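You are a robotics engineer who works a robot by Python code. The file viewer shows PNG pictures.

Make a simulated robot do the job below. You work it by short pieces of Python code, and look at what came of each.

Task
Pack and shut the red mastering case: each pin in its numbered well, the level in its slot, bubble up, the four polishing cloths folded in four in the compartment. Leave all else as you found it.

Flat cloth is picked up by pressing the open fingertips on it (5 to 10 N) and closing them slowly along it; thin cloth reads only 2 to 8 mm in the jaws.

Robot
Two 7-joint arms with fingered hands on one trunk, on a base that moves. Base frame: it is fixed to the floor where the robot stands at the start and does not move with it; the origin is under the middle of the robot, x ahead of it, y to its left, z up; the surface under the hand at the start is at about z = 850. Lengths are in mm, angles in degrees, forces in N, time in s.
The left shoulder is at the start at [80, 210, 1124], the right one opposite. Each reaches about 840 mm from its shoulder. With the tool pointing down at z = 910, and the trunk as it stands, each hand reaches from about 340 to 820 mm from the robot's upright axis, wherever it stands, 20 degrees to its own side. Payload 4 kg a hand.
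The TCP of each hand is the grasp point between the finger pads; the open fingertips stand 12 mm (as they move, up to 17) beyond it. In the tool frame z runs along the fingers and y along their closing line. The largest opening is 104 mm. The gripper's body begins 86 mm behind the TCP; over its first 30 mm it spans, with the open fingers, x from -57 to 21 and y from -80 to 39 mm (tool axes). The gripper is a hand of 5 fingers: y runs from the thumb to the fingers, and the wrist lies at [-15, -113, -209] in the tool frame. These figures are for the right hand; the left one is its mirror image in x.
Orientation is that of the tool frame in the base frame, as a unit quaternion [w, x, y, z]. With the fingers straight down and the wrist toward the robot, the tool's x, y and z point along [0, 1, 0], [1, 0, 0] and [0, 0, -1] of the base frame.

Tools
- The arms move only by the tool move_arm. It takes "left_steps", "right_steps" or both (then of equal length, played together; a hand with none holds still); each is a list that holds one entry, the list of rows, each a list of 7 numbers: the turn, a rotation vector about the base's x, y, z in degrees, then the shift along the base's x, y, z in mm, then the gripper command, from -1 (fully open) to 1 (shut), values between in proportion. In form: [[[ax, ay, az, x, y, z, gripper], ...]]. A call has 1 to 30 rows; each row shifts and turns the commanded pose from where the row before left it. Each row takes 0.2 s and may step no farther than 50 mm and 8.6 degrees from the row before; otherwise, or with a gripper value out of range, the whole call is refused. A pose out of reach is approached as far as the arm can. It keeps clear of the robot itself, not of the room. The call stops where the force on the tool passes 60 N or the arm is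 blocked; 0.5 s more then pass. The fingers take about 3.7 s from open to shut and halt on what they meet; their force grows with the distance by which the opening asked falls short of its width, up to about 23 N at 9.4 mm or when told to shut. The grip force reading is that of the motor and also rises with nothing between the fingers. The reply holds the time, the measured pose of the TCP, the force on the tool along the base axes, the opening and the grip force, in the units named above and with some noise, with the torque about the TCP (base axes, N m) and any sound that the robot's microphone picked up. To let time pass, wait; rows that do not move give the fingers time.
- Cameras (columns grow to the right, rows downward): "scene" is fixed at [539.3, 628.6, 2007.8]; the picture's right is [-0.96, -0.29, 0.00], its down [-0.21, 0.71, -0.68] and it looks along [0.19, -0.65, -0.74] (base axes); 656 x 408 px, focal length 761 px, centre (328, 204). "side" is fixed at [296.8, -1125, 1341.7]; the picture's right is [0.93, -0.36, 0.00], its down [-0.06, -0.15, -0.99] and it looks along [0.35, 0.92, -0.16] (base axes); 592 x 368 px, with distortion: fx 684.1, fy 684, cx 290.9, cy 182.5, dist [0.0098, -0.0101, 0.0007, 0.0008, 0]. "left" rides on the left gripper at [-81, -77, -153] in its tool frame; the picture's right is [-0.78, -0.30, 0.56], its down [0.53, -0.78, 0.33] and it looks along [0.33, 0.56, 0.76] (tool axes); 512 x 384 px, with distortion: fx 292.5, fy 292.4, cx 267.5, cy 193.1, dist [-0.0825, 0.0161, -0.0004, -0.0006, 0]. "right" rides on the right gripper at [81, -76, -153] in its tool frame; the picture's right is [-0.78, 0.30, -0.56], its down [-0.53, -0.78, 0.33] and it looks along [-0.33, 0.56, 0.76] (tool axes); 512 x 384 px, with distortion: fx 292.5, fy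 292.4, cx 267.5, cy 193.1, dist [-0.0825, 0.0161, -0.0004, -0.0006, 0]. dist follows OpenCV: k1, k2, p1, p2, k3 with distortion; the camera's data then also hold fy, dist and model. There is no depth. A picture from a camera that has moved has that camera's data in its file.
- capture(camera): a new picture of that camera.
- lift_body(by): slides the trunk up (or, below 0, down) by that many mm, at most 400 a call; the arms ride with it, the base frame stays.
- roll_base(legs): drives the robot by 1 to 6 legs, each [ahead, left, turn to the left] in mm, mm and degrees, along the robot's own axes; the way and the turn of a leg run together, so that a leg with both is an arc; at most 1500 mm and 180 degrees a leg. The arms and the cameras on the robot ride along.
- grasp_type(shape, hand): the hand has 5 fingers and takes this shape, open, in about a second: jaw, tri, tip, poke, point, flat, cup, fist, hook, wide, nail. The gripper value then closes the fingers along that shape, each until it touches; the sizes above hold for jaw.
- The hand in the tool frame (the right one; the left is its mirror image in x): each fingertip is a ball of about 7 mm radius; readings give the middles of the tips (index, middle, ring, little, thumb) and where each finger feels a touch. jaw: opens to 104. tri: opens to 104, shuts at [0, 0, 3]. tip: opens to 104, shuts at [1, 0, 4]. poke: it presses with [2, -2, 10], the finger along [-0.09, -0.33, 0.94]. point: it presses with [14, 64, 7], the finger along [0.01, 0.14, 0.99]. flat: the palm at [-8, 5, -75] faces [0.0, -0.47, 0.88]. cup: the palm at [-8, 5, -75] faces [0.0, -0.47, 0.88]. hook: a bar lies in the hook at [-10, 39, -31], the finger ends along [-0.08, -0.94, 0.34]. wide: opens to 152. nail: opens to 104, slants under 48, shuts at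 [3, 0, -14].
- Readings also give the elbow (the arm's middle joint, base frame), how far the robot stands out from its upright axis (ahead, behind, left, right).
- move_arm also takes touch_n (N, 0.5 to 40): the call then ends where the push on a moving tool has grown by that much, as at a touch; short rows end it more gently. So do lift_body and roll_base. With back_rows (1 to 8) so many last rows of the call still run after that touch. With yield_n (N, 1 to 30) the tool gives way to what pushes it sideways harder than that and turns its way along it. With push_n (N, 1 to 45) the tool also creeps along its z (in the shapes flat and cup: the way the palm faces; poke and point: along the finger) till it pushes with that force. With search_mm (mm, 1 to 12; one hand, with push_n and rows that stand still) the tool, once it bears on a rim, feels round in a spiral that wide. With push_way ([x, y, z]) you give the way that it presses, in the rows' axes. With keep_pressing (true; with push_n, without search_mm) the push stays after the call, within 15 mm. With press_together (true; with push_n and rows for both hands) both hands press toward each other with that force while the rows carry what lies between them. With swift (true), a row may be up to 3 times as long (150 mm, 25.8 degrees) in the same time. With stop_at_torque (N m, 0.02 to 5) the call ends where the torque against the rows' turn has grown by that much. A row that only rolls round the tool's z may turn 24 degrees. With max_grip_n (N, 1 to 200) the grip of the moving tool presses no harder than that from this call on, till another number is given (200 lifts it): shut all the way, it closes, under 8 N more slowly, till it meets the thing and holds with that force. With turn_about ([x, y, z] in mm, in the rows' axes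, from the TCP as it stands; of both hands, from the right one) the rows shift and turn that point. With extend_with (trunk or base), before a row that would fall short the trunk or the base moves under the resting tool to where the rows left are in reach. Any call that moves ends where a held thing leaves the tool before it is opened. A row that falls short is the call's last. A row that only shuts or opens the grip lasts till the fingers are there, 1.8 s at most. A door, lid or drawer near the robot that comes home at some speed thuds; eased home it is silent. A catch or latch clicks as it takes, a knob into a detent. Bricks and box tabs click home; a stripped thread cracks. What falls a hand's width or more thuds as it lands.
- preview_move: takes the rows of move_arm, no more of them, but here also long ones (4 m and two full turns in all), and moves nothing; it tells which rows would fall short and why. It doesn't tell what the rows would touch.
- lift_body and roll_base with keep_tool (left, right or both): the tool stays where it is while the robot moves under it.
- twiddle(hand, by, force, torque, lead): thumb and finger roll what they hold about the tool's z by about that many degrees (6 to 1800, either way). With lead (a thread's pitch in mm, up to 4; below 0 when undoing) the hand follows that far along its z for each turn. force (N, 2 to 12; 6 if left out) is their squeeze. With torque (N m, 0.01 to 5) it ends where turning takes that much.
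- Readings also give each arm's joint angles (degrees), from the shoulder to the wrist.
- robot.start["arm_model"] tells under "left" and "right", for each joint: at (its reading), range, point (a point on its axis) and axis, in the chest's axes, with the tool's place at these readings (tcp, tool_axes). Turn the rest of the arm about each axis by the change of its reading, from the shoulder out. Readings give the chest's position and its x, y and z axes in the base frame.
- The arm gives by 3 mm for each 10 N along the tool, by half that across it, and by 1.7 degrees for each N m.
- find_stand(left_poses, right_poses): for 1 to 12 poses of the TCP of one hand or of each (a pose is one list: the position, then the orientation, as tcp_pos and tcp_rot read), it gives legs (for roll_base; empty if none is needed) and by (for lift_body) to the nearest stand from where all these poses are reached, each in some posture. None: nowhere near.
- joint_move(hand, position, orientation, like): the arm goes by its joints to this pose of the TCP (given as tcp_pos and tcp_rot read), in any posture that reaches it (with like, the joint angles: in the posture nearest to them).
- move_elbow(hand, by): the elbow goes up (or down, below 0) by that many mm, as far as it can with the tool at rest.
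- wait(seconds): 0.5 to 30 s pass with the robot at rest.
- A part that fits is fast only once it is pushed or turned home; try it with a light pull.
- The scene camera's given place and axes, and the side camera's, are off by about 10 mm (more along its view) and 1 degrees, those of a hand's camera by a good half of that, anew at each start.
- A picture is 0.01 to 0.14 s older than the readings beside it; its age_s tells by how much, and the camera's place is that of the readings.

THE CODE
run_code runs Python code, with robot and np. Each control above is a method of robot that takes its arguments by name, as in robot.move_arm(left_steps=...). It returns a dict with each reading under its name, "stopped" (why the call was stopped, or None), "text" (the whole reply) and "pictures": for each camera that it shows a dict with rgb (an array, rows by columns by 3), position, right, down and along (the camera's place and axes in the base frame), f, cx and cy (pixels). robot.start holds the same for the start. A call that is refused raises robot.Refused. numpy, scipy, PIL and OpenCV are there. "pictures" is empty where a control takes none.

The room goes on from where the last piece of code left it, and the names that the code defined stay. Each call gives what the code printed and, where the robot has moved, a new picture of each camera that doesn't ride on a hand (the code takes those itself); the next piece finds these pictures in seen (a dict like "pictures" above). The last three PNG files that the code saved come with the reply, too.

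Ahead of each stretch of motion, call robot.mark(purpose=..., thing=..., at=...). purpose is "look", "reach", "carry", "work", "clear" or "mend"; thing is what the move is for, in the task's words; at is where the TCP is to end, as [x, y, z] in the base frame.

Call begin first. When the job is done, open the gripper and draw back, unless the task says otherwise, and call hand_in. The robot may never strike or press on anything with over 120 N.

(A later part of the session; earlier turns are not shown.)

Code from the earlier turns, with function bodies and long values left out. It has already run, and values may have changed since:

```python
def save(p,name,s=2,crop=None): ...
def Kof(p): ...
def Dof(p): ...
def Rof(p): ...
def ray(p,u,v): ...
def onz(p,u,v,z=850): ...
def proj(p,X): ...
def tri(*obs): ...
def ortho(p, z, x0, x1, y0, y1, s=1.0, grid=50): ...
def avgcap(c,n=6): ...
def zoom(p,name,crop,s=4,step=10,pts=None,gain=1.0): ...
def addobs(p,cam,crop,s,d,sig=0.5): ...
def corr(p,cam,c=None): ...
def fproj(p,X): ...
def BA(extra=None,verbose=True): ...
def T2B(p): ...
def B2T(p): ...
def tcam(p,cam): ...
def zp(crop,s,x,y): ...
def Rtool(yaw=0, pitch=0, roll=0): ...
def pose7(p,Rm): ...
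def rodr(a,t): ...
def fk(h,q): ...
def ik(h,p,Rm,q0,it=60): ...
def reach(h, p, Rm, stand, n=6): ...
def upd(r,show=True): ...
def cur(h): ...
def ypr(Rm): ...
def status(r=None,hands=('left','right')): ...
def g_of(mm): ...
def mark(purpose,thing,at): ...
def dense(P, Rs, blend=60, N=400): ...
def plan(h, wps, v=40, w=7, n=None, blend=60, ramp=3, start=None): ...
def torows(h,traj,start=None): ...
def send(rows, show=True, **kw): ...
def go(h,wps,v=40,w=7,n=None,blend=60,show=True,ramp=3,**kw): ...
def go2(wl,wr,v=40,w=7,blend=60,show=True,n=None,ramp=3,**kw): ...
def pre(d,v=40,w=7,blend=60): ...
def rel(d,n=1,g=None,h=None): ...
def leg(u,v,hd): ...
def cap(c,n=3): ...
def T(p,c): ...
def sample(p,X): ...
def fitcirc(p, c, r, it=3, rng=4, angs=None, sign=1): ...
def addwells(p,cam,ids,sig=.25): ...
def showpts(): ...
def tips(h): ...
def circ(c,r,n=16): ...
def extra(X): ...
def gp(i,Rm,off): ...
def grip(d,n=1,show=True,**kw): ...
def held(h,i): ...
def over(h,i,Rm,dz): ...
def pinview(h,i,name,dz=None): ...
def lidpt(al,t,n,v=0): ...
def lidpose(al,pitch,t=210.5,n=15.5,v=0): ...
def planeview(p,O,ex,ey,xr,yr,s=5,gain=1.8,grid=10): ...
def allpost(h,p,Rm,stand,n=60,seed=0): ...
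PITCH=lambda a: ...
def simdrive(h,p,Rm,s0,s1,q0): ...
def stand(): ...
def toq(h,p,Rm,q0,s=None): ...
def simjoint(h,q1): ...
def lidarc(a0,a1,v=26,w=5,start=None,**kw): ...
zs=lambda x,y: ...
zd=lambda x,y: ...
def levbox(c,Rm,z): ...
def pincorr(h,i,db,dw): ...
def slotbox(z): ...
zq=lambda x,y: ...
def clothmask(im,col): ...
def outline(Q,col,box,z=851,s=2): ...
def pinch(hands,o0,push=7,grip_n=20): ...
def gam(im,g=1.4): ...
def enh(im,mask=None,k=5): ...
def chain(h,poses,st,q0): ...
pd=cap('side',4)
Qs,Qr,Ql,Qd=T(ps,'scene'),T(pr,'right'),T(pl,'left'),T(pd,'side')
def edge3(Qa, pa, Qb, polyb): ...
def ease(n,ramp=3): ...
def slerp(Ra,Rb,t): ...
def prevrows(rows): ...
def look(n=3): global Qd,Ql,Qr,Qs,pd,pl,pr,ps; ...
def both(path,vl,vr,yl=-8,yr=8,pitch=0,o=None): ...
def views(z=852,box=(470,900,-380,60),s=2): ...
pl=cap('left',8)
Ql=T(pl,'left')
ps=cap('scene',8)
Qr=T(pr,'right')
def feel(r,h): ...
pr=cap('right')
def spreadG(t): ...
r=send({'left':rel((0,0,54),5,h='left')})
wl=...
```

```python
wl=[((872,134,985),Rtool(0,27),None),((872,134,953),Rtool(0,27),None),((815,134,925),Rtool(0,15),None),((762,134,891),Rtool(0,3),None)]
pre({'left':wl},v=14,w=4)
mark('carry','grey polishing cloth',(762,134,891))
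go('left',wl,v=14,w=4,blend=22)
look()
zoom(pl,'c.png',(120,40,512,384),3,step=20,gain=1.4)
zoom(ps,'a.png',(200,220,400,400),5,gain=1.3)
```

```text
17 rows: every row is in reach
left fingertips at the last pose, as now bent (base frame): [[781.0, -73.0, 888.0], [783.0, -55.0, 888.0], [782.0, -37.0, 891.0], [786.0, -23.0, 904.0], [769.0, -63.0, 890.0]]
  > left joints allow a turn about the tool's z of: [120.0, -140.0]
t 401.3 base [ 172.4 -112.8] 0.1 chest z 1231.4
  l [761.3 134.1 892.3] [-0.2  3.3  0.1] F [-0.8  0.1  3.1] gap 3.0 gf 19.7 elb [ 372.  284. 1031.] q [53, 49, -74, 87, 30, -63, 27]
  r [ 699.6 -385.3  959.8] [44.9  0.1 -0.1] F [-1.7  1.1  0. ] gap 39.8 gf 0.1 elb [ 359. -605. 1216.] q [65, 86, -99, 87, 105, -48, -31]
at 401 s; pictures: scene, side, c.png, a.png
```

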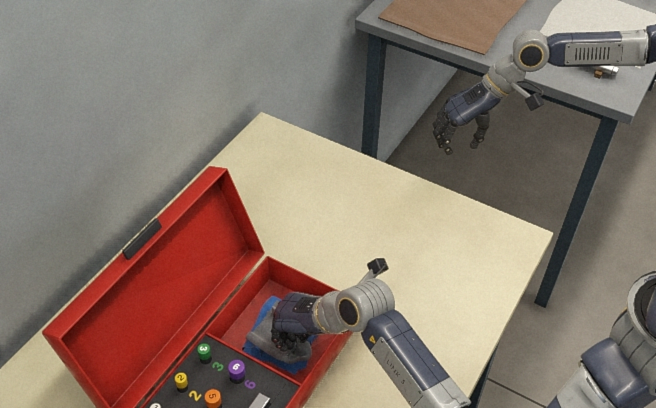

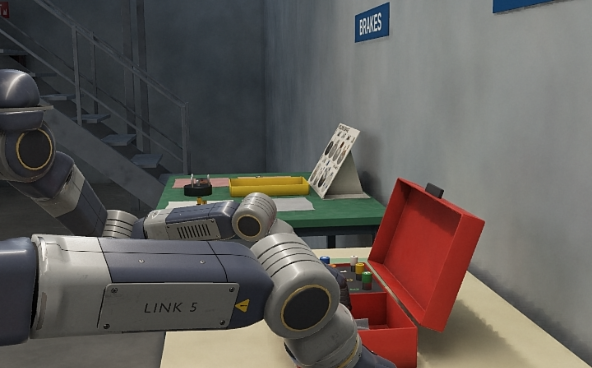

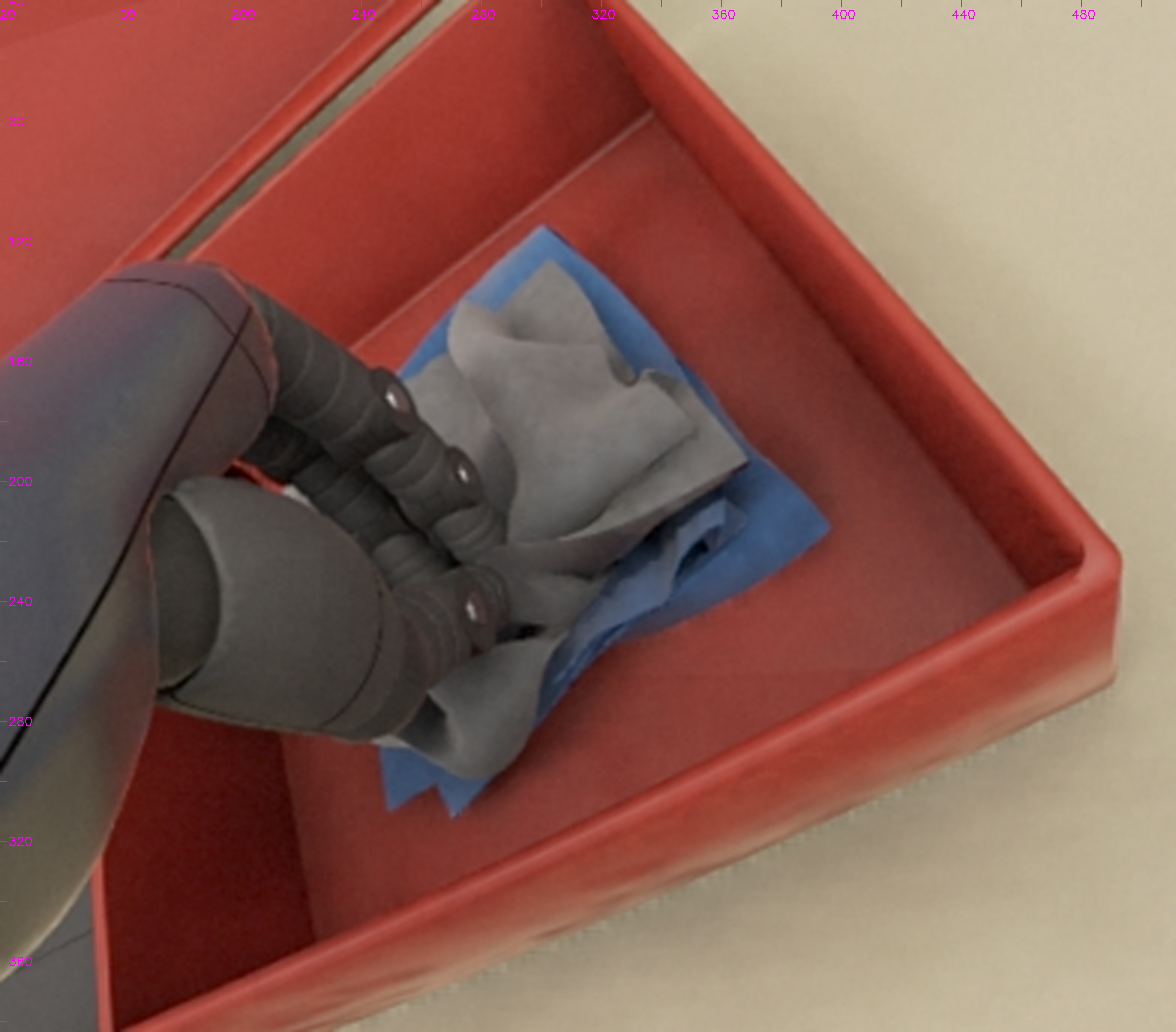

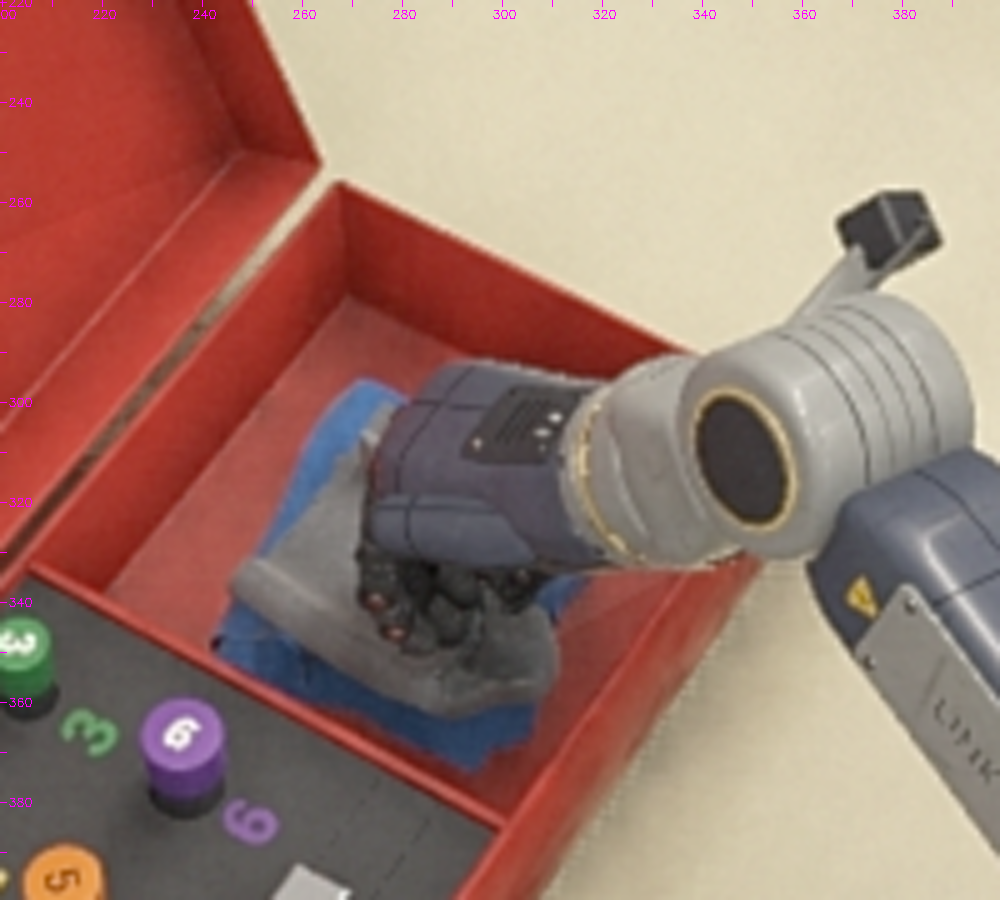

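```python
wl=[((775,134,940),Rtool(0,3),None),((775,134,1015),Rtool(0,0),None),((735,134,1030),None,None)]
mark('mend','grey polishing cloth',(735,134,1030))
go('left',wl,v=20,w=4,blend=30)
look();look()
zoom(pl,'c.png',(160,100,460,384),3.5,step=20,gain=1.4)
zoom(ps,'a.png',(200,220,400,400),5,gain=1.3)
```

```text
> left joints allow a turn about the tool's z of: [130.0, -150.0]
t 404.0 base [ 172.4 -112.8] 0.1 chest z 1231.5
  l [ 735.5  133.9 1029.5] [ 0.3 -0.1 -0.2] F [1.2 0.5 1.4] gap 3.0 gf 20.0 elb [ 411.  312. 1096.] q [50, 65, -63, 96, 45, -85, 30]
  r [ 699.7 -385.3  959.9] [44.9  0.1 -0.1] F [-1.4  1.1 -0.7] gap 39.8 gf 0.2 elb [ 359. -605. 1216.] q [65, 86, -99, 87, 105, -48, -31]
at 405 s; pictures: scene, side, c.png, a.png
```

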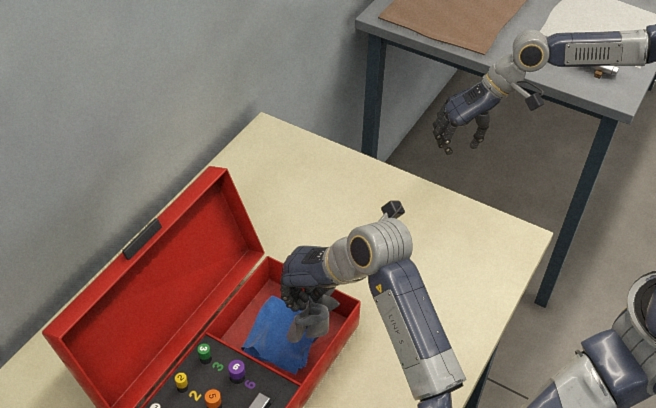

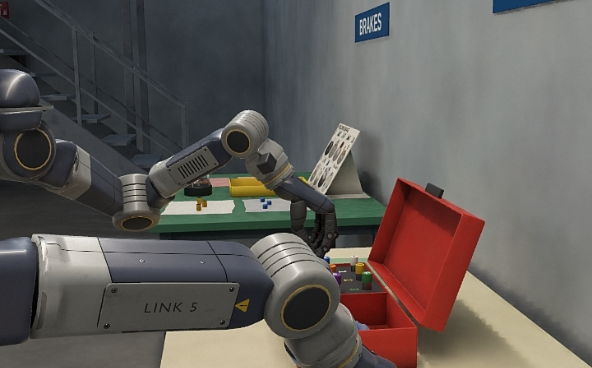

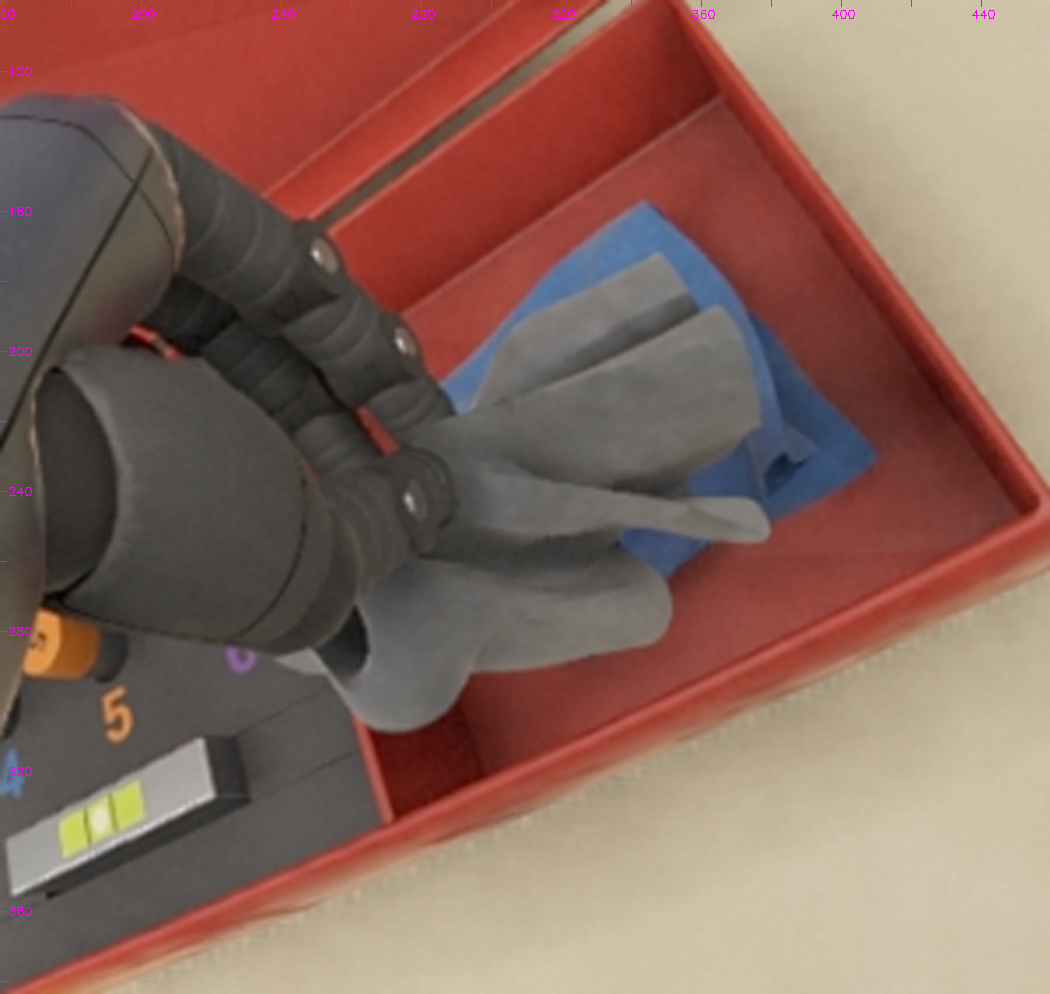

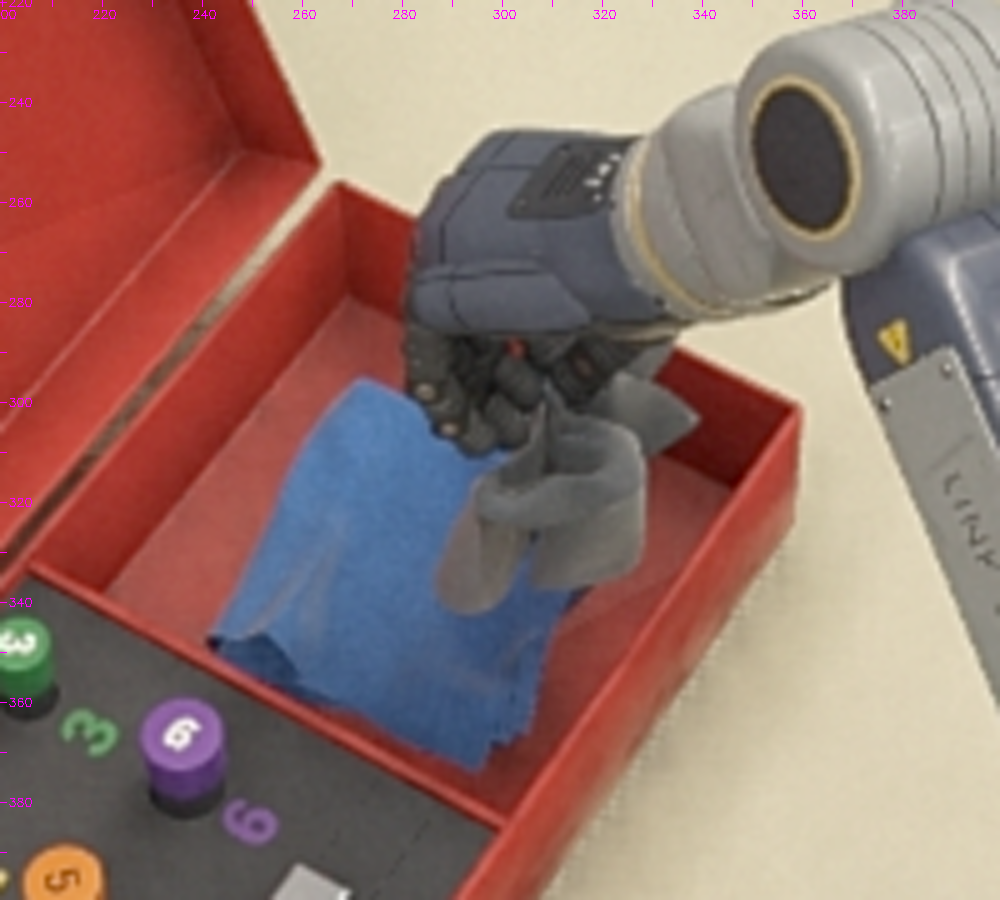

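```python
wl=[((738,-125,1025),Rtool(0,0),None)]
wr=[((738,-295,945),Rtool(10,0,50),40)]
pre({'left':wl,'right':wr},v=28,w=6)
mark('mend','grey polishing cloth',(738,-125,1025))
go2(wl,wr,v=28,w=6)
look();look()
zoom(pl,'c.png',(200,100,512,384),3.2,step=20,gain=1.4)
zoom(pr,'b.png',(60,0,360,280),3.5,step=20,gain=1.4)
zoom(pd,'a.png',(270,230,400,368),7,step=10,gain=1.5)
```

```text
13 rows: every row is in reach
left fingertips at the last pose, as now bent (base frame): [[692.0, -317.0, 1021.0], [695.0, -299.0, 1021.0], [694.0, -281.0, 1024.0], [699.0, -268.0, 1037.0], [680.0, -309.0, 1024.0]]
right fingertips at the last pose, as now bent (base frame): [[667.0, -467.0, 947.0], [667.0, -478.0, 934.0], [665.0, -492.0, 923.0], [666.0, -511.0, 919.0], [612.0, -467.0, 942.0]]
  > left joints allow a turn about the tool's z of: [130.0, -100.0]
  > right joints allow a turn about the tool's z of: [140.0, -70.0]
t 407.7 base [ 172.4 -112.8] 0.1 chest z 1231.1
  l [ 737.9 -126.  1025.5] [-0.2  0.2 -0.1] F [ 0.1 -0.1  1.2] gap 3.0 gf 20.0 elb [ 527.  155. 1127.] q [9, 71, -66, 83, 33, -92, 60]
  r [ 738.3 -295.4  944.4] [ 9.8  0.2 50. ] F [-0.2  0.5  1. ] gap 39.8 gf 0.1 elb [ 370. -575. 1116.] q [60, 67, -94, 72, 125, -42, -8]
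at 408 s; pictures: scene, side, c.png, b.png, a.png
```

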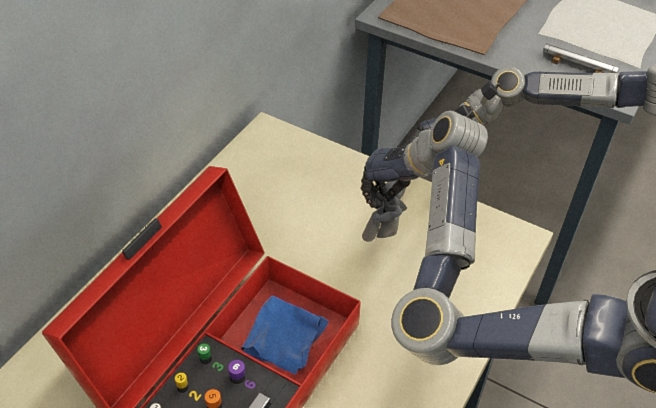

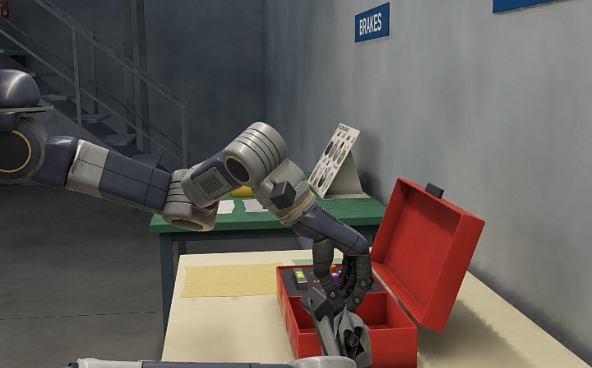

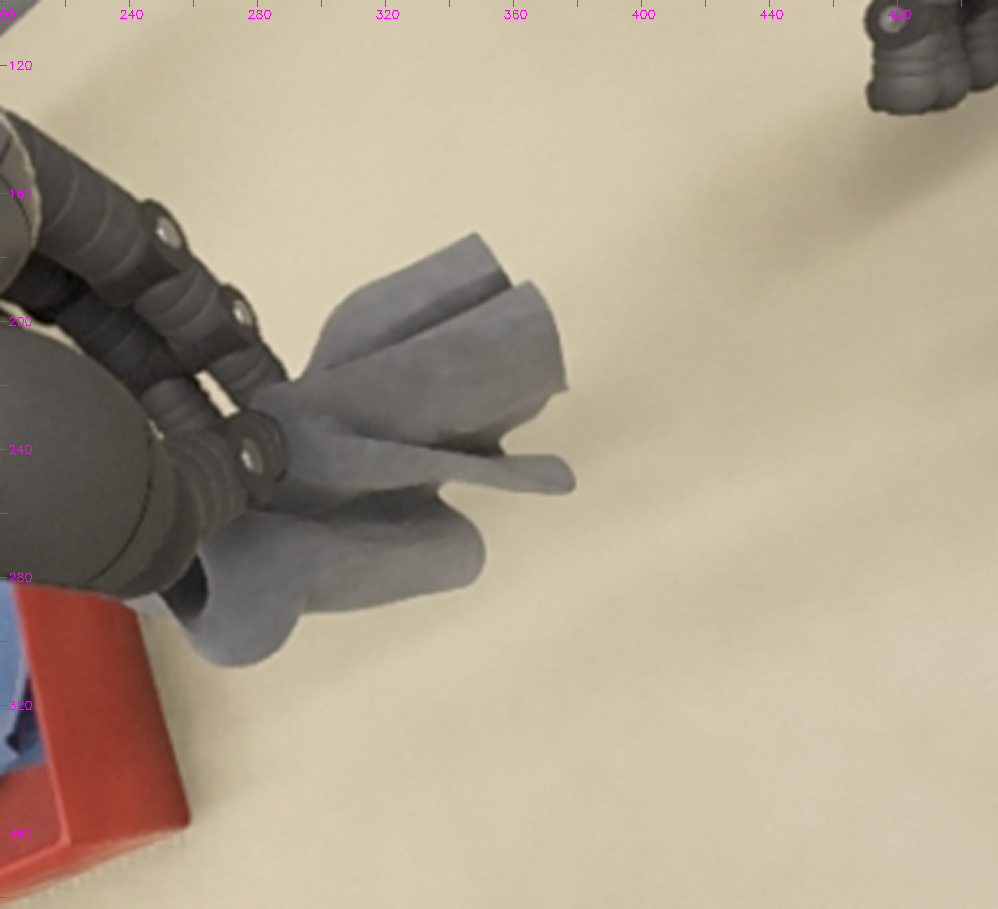

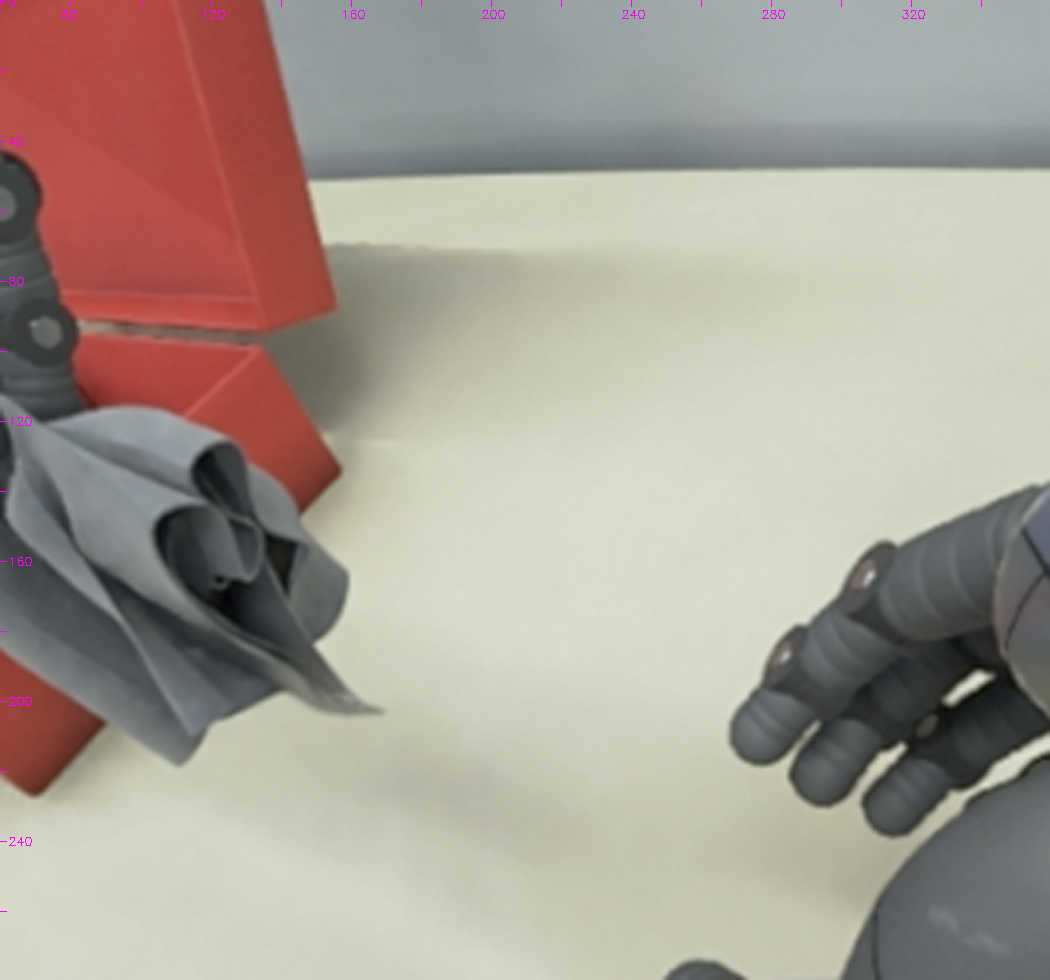

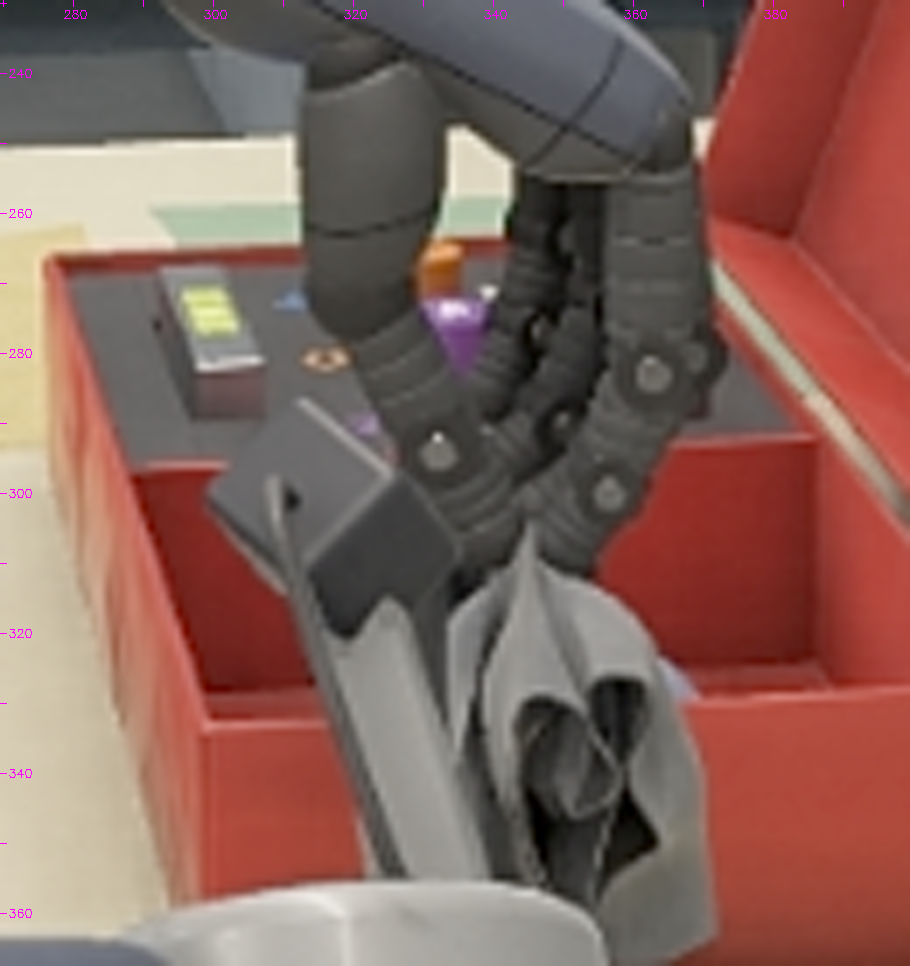

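```python
look(10)
zoom(pr,'b.png',(95,135,180,225),12,step=10,gain=1.3)
zoom(pl,'c.png',(335,180,395,260),12,step=10,gain=1.3)
zoom(ps,'a.png',(350,185,420,250),12,step=10,gain=1.3)
```

```text
at 408 s; pictures: b.png, c.png, a.png
```

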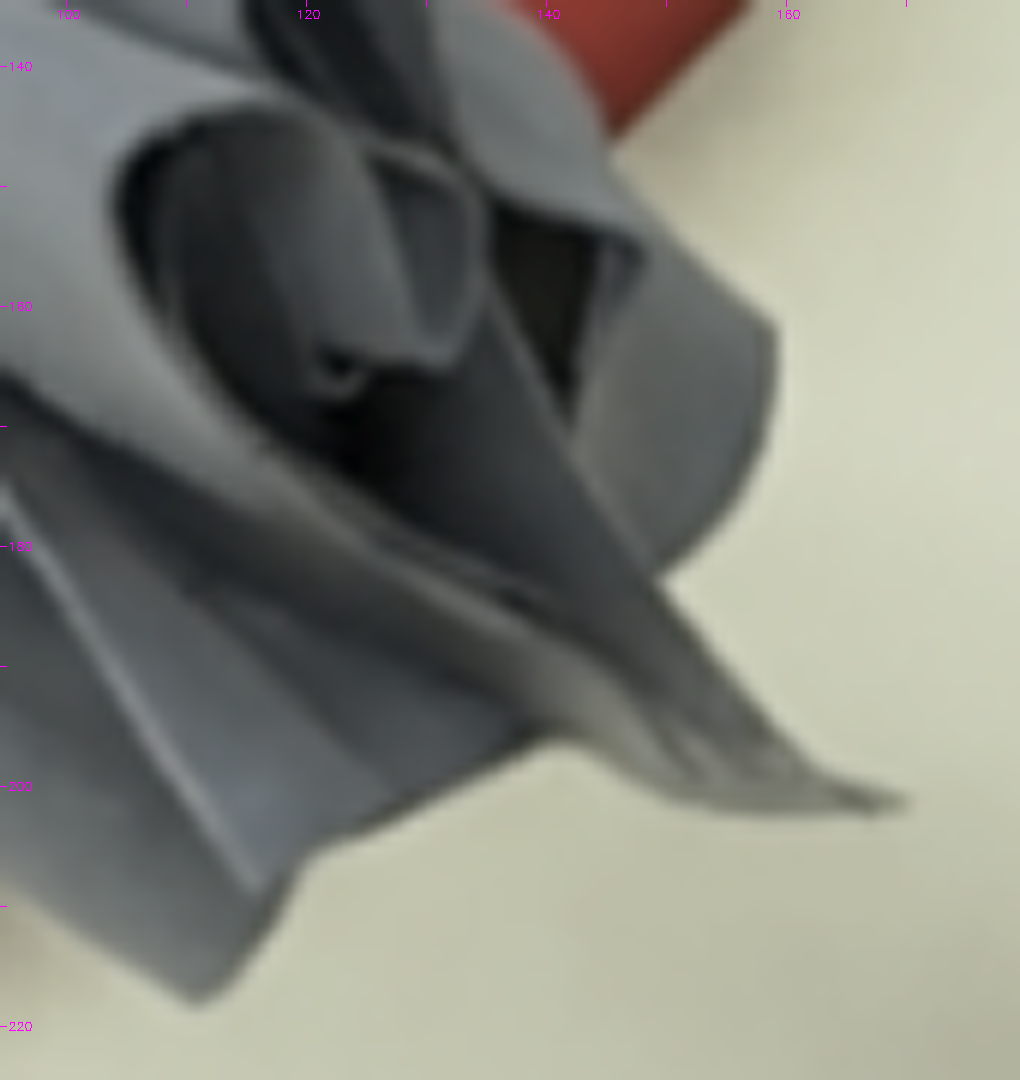

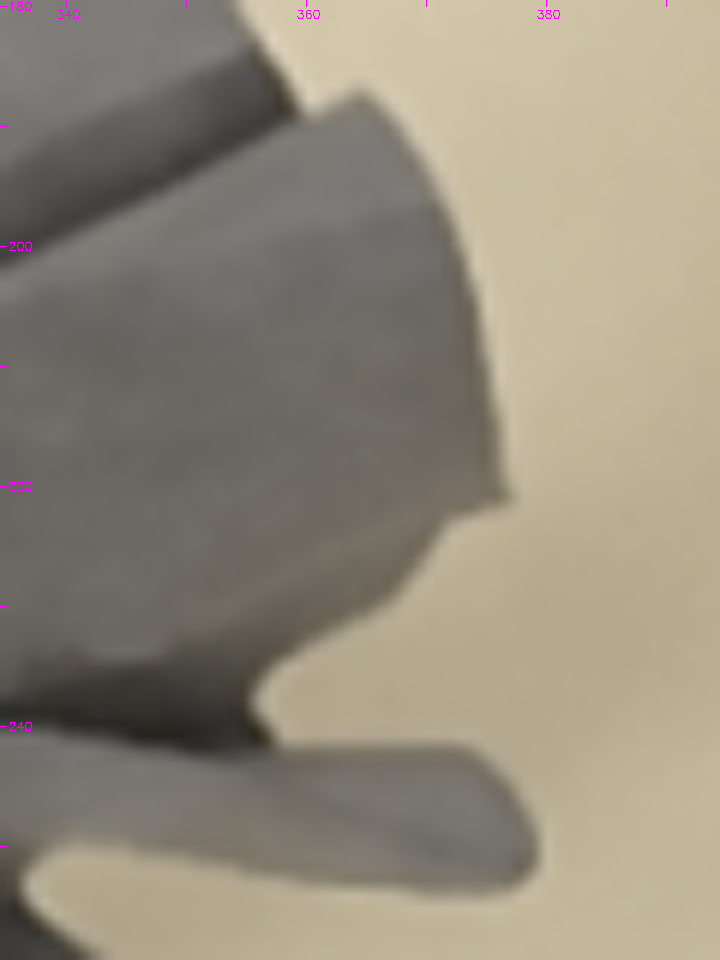

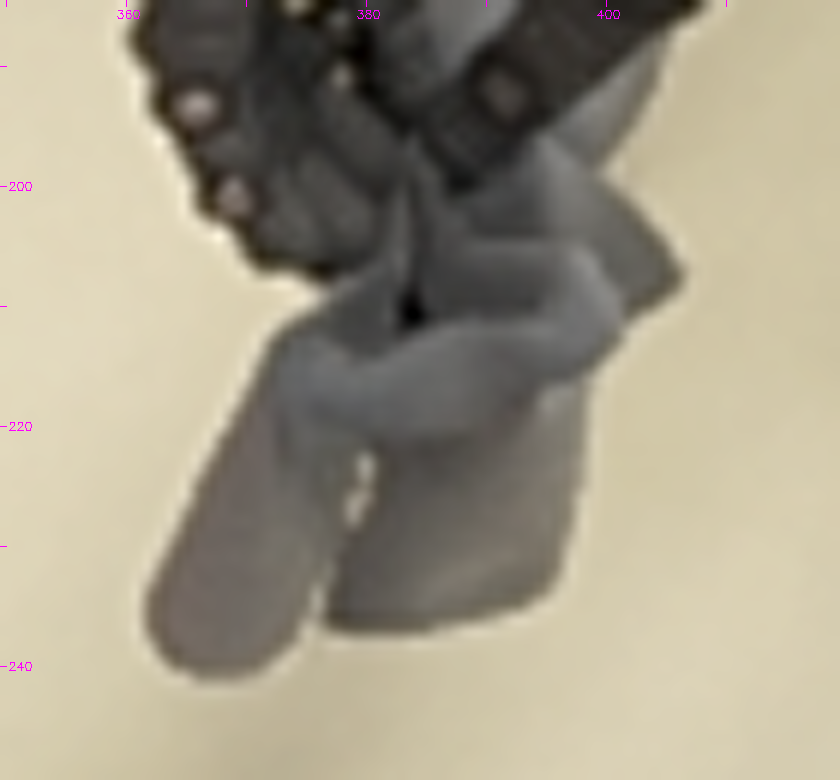

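```python
for a in [(170,201.5),(161,199),(153,200)]: print(a,tri((Qr,*a),(Ql,377,221)))
print('loop',tri((Qr,106,148),(Ql,364,188)),'fin',tri((Qr,115,208),(Ql,378,250)))
e=[(364,188),(371,197),(375,210),(377,221)]
for p in [(108,162),(120,176),(140,187),(148,195)]: print(edge3(Qr,p,Ql,e))
e=[(377,221),(371,223),(367,230),(357,235),(355,238),(357,242)]
for p in [(150,200),(141,196),(128,201)]: print(edge3(Qr,p,Ql,e))
for v in (-150,-160,-170):
    o,d=ray(Qr,170,201.5);print(o+d*(v-o[1])/d[1])
```

```text
(170, 201.5) (array([ 749. , -178.5,  930.2]), [0.8, 0.8])
(161, 199) (array([ 744.4, -179.5,  941. ]), [0.1, 0.1])
(153, 200) (array([ 739.9, -180.1,  948. ]), [1.6, 1.6])
loop (array([ 736.6, -189.7, 1013.7]), [3.0, 3.0]) fin (array([ 715.4, -171.6,  964.2]), [0.9, 0.9])
(np.float64(0.041233062356907664), array([ 729.3, -188. , 1003.7]), array([374.4, 208. ]))
(np.float64(0.0013688968996996577), array([ 729.9, -184.9,  988.1]), array([376.2, 216.5]))
(np.float64(0.04740874301218221), array([ 736.4, -182.6,  967.5]), array([376.5, 218.5]))
(np.float64(0.5865282745136795), array([ 738.3, -180.8,  955.5]), array([377., 221.]))
(np.float64(0.01935658530014772), array([ 745.3, -154.2,  928.6]), array([355.1, 238.1]))
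(np.float64(0.013850010387759475), array([ 740.7, -156.5,  941.1]), array([355.1, 238.2]))
(np.float64(2.49252297395281), array([ 731.4, -158.2,  950. ]), array([357., 242.]))
[ 761.4 -150.   904.3]
[ 757.3 -160.   913.4]
[ 753.2 -170.   922.6]
at 408 s; pictures: none, as the robot has not moved
```

```python
print('bulge',tri((Qr,159,163),(Qd,371.5,363)),tri((Qr,147,155),(Qd,363,349)),tri((Qr,143,171),(Qd,355,357)),tri((Qr,135,152),(Qd,358,341)))
Rg=Rtool(8,0,50);G=np.array([746,-168,940.])
for o in (26,4):
    y=o/2+7;tp=[G+Rg@np.array(t) for t in([6,y,4],[-11,y,4],[0,-y,3])];print(np.round(tp),np.round(proj(Qr,tp)))
pre({'right':[((744,-215,935),Rg,26),(G,Rg,26)]},v=20)
```

```text
bulge (array([ 776.9, -150.1,  945.6]), [0.4, 0.4]) (array([ 759.4, -177.3,  978.5]), [0.1, 0.1]) (array([ 751.1, -168.9,  964.9]), [1.0, 1.0]) (array([ 751. , -182.9,  991.8]), [0.5, 0.5])
[[ 765. -158.  942.]
 [ 766. -169.  929.]
 [ 726. -169.  938.]] [[159. 176.]
 [175. 186.]
 [141. 215.]]
[[ 754. -160.  942.]
 [ 755. -171.  929.]
 [ 737. -167.  938.]] [[152. 185.]
 [169. 196.]
 [148. 204.]]
10 rows: every row is in reach
right fingertips at the last pose, as now bent (base frame): [[707.0, -346.0, 942.0], [706.0, -357.0, 929.0], [704.0, -371.0, 919.0], [704.0, -390.0, 915.0], [652.0, -345.0, 938.0]]
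at 408 s; pictures: scene, side
```

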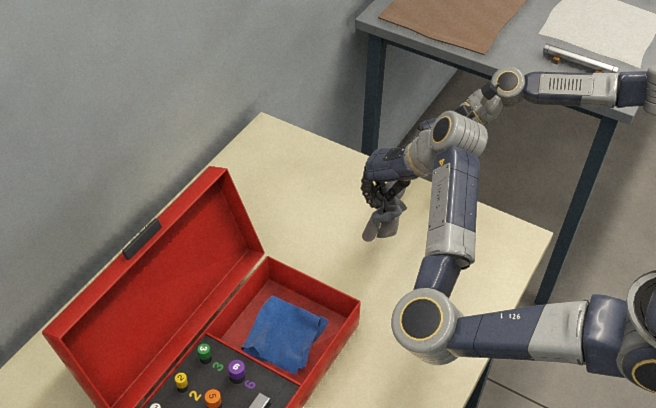

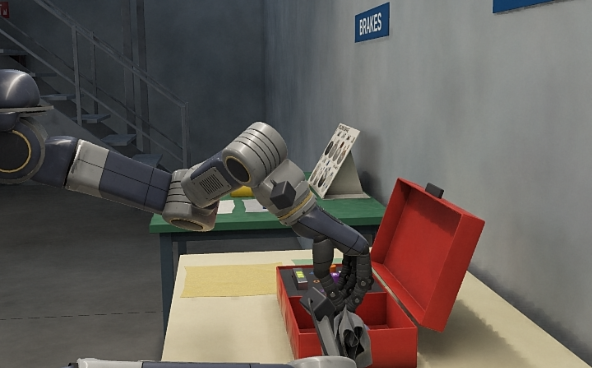

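```python
mark('reach','grey polishing cloth',(747,-171,936))
go('right',[((746,-208,932),Rg,26)],v=20)
look(8)
zoom(pr,'b.png',(150,140,330,300),6,step=10,gain=1.3)
zoom(pl,'c.png',(335,160,455,260),9,step=10,gain=1.3)
```

```text
> right joints allow a turn about the tool's z of: [140.0, -80.0]
t 410.1 base [ 172.4 -112.8] 0.1 chest z 1231.1
  l [ 737.9 -125.4 1025.4] [-0.4  0.2 -0.1] F [ 0.2 -0.   1.2] gap 3.0 gf 19.8 elb [ 527.  156. 1126.] q [9, 71, -66, 83, 33, -92, 60]
  r [ 745.5 -208.2  931.9] [ 8.2  0.1 49.8] F [0.6 1.  0. ] gap 27.6 gf 0.1 elb [ 411. -555. 1124.] q [51, 68, -100, 77, 118, -27, 6]
at 410 s; pictures: scene, side, b.png, c.png
```

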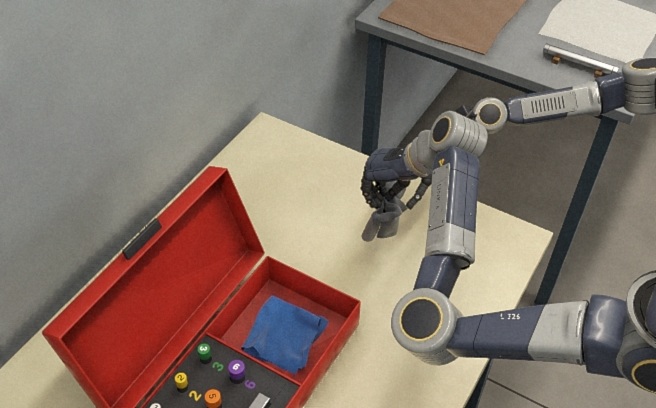

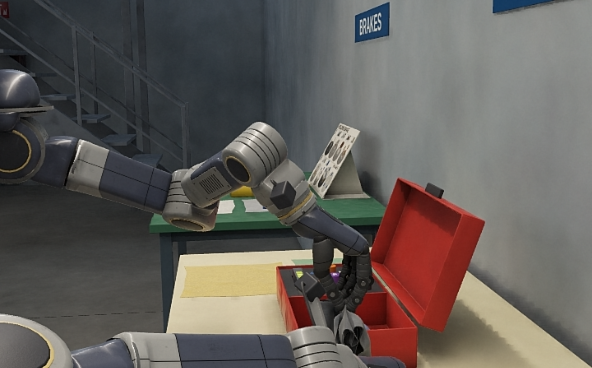

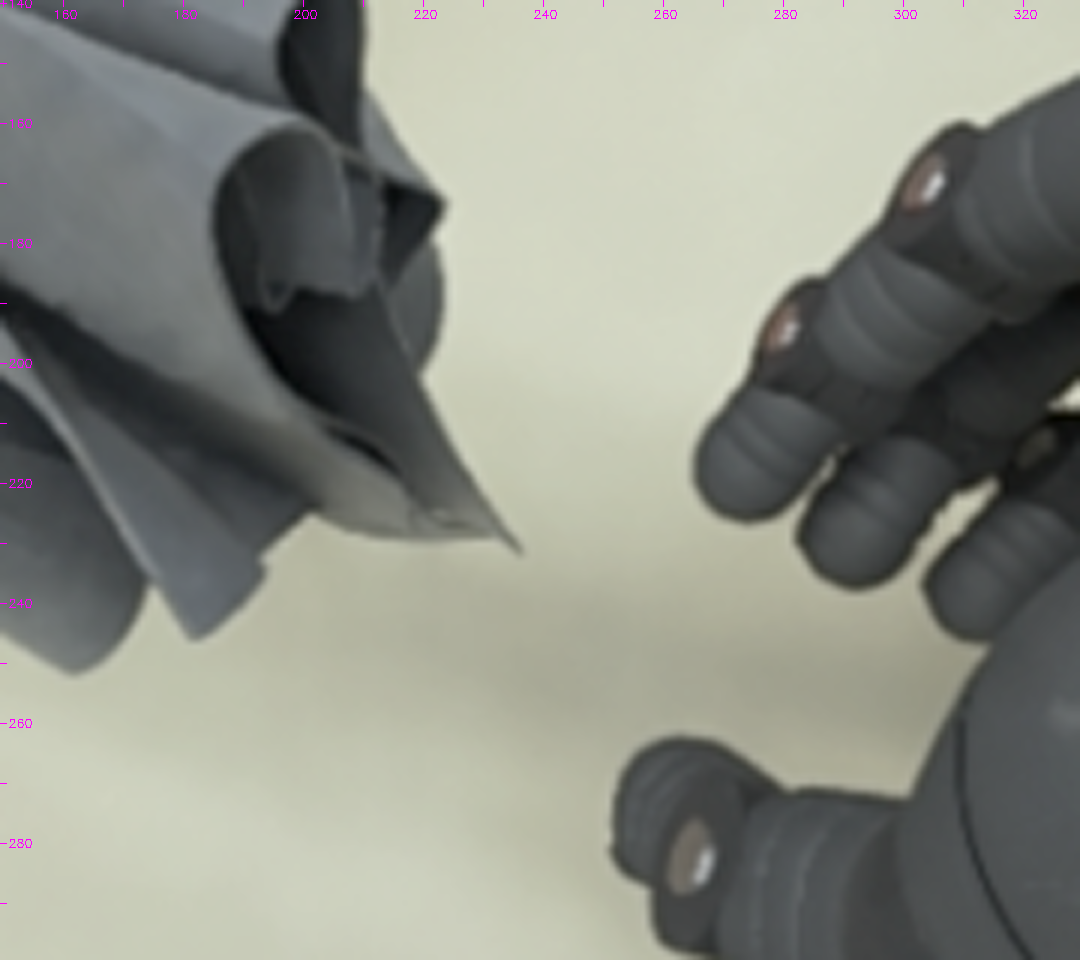

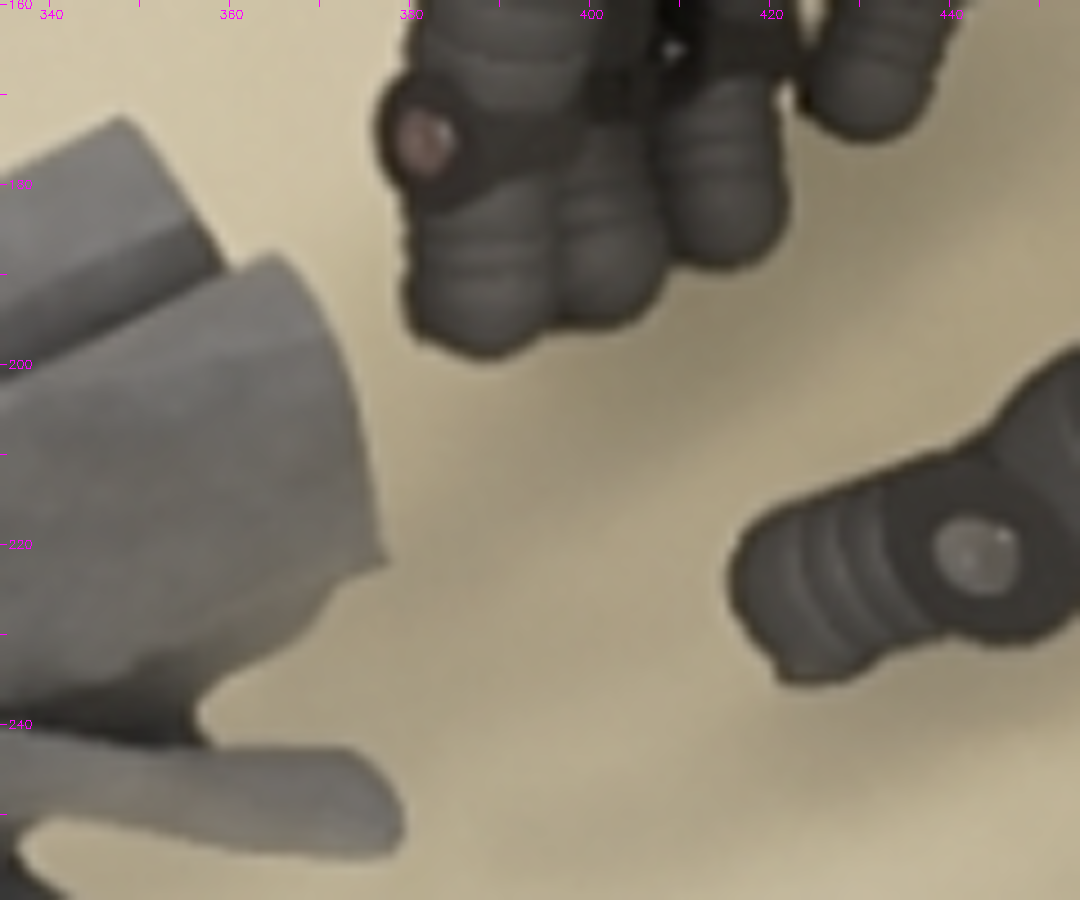

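```python
o1=np.array([761.4,-150,904.3]);d1=np.array([753.2,-170,922.6])-o1;d1/=np.linalg.norm(d1)
def cross(o1,d1,o2,d2):
    d2=d2/np.linalg.norm(d2);t=np.linalg.lstsq(np.stack([d1,-d2],1),o2-o1,rcond=None)[0];return o1+d1*t[0],o2+d2*t[1]
print(cross(o1,d1,*ray(Qr,236.5,231.5)),cross(o1,d1,*ray(Qr,231,228)))
for a in [(236.5,231.5),(231,228),(219,226)]: print(a,tri((Qr,*a),(Ql,377,221)))
print(Qr['position'])
```

```text
(array([ 752.3, -172.2,  924.7]), array([ 750.1, -172.2,  923.8])) (array([ 758.1, -158. ,  911.6]), array([ 757. , -158. ,  911.1]))
(236.5, 231.5) (array([ 746.5, -178.4,  933.6]), [0.5, 0.5])
(231, 228) (array([ 743.3, -179.3,  942.9]), [0.2, 0.2])
(219, 226) (array([ 737. , -180.5,  957.3]), [1.2, 1.2])
[ 676.9 -280.9 1094.5]
at 410 s; pictures: none, as the robot has not moved
```

```python
go('right',[((747,-170,937),Rg,26)],v=12,show=False)
mark('work','grey polishing cloth',(747,-170,937))
r=grip({'right':1.},1,max_grip_n=15);feel(r,'right')
look(6)
zoom(pr,'b.png',(190,160,330,300),7,step=10,gain=1.5)
zoom(pl,'c.png',(325,160,445,260),9,step=10,gain=1.3)
```

```text
> right joints allow a turn about the tool's z of: [140.0, -90.0]
t 414.1 base [ 172.4 -112.8] 0.1 chest z 1230.7
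  l [ 737.9 -125.4 1025.4] [-0.4  0.2 -0.1] F [ 0.1 -0.1  1.1] gap 3.0 gf 19.7 elb [ 527.  156. 1126.] q [9, 71, -66, 83, 33, -92, 60]
  r [ 747.1 -170.   937.2] [ 8.2 -0.1 50.4] F [-1.5  0.9  0.5] gap 0.0 gf 14.3 elb [ 435. -543. 1139.] q [46, 71, -103, 78, 117, -21, 13]
  tips [[4.9, 6.3, 4.8], [-10.3, -0.9, 2.9], [-27.4, 0.3, 0.4], [-42.9, 1.2, -11.5], [-1.5, -7.6, 3.8]] touch None torque(tool) [-0.  -0.   0.3] mean F [-1.3, 1.26, 0.53]
at 415 s; pictures: scene, side, b.png, c.png
```

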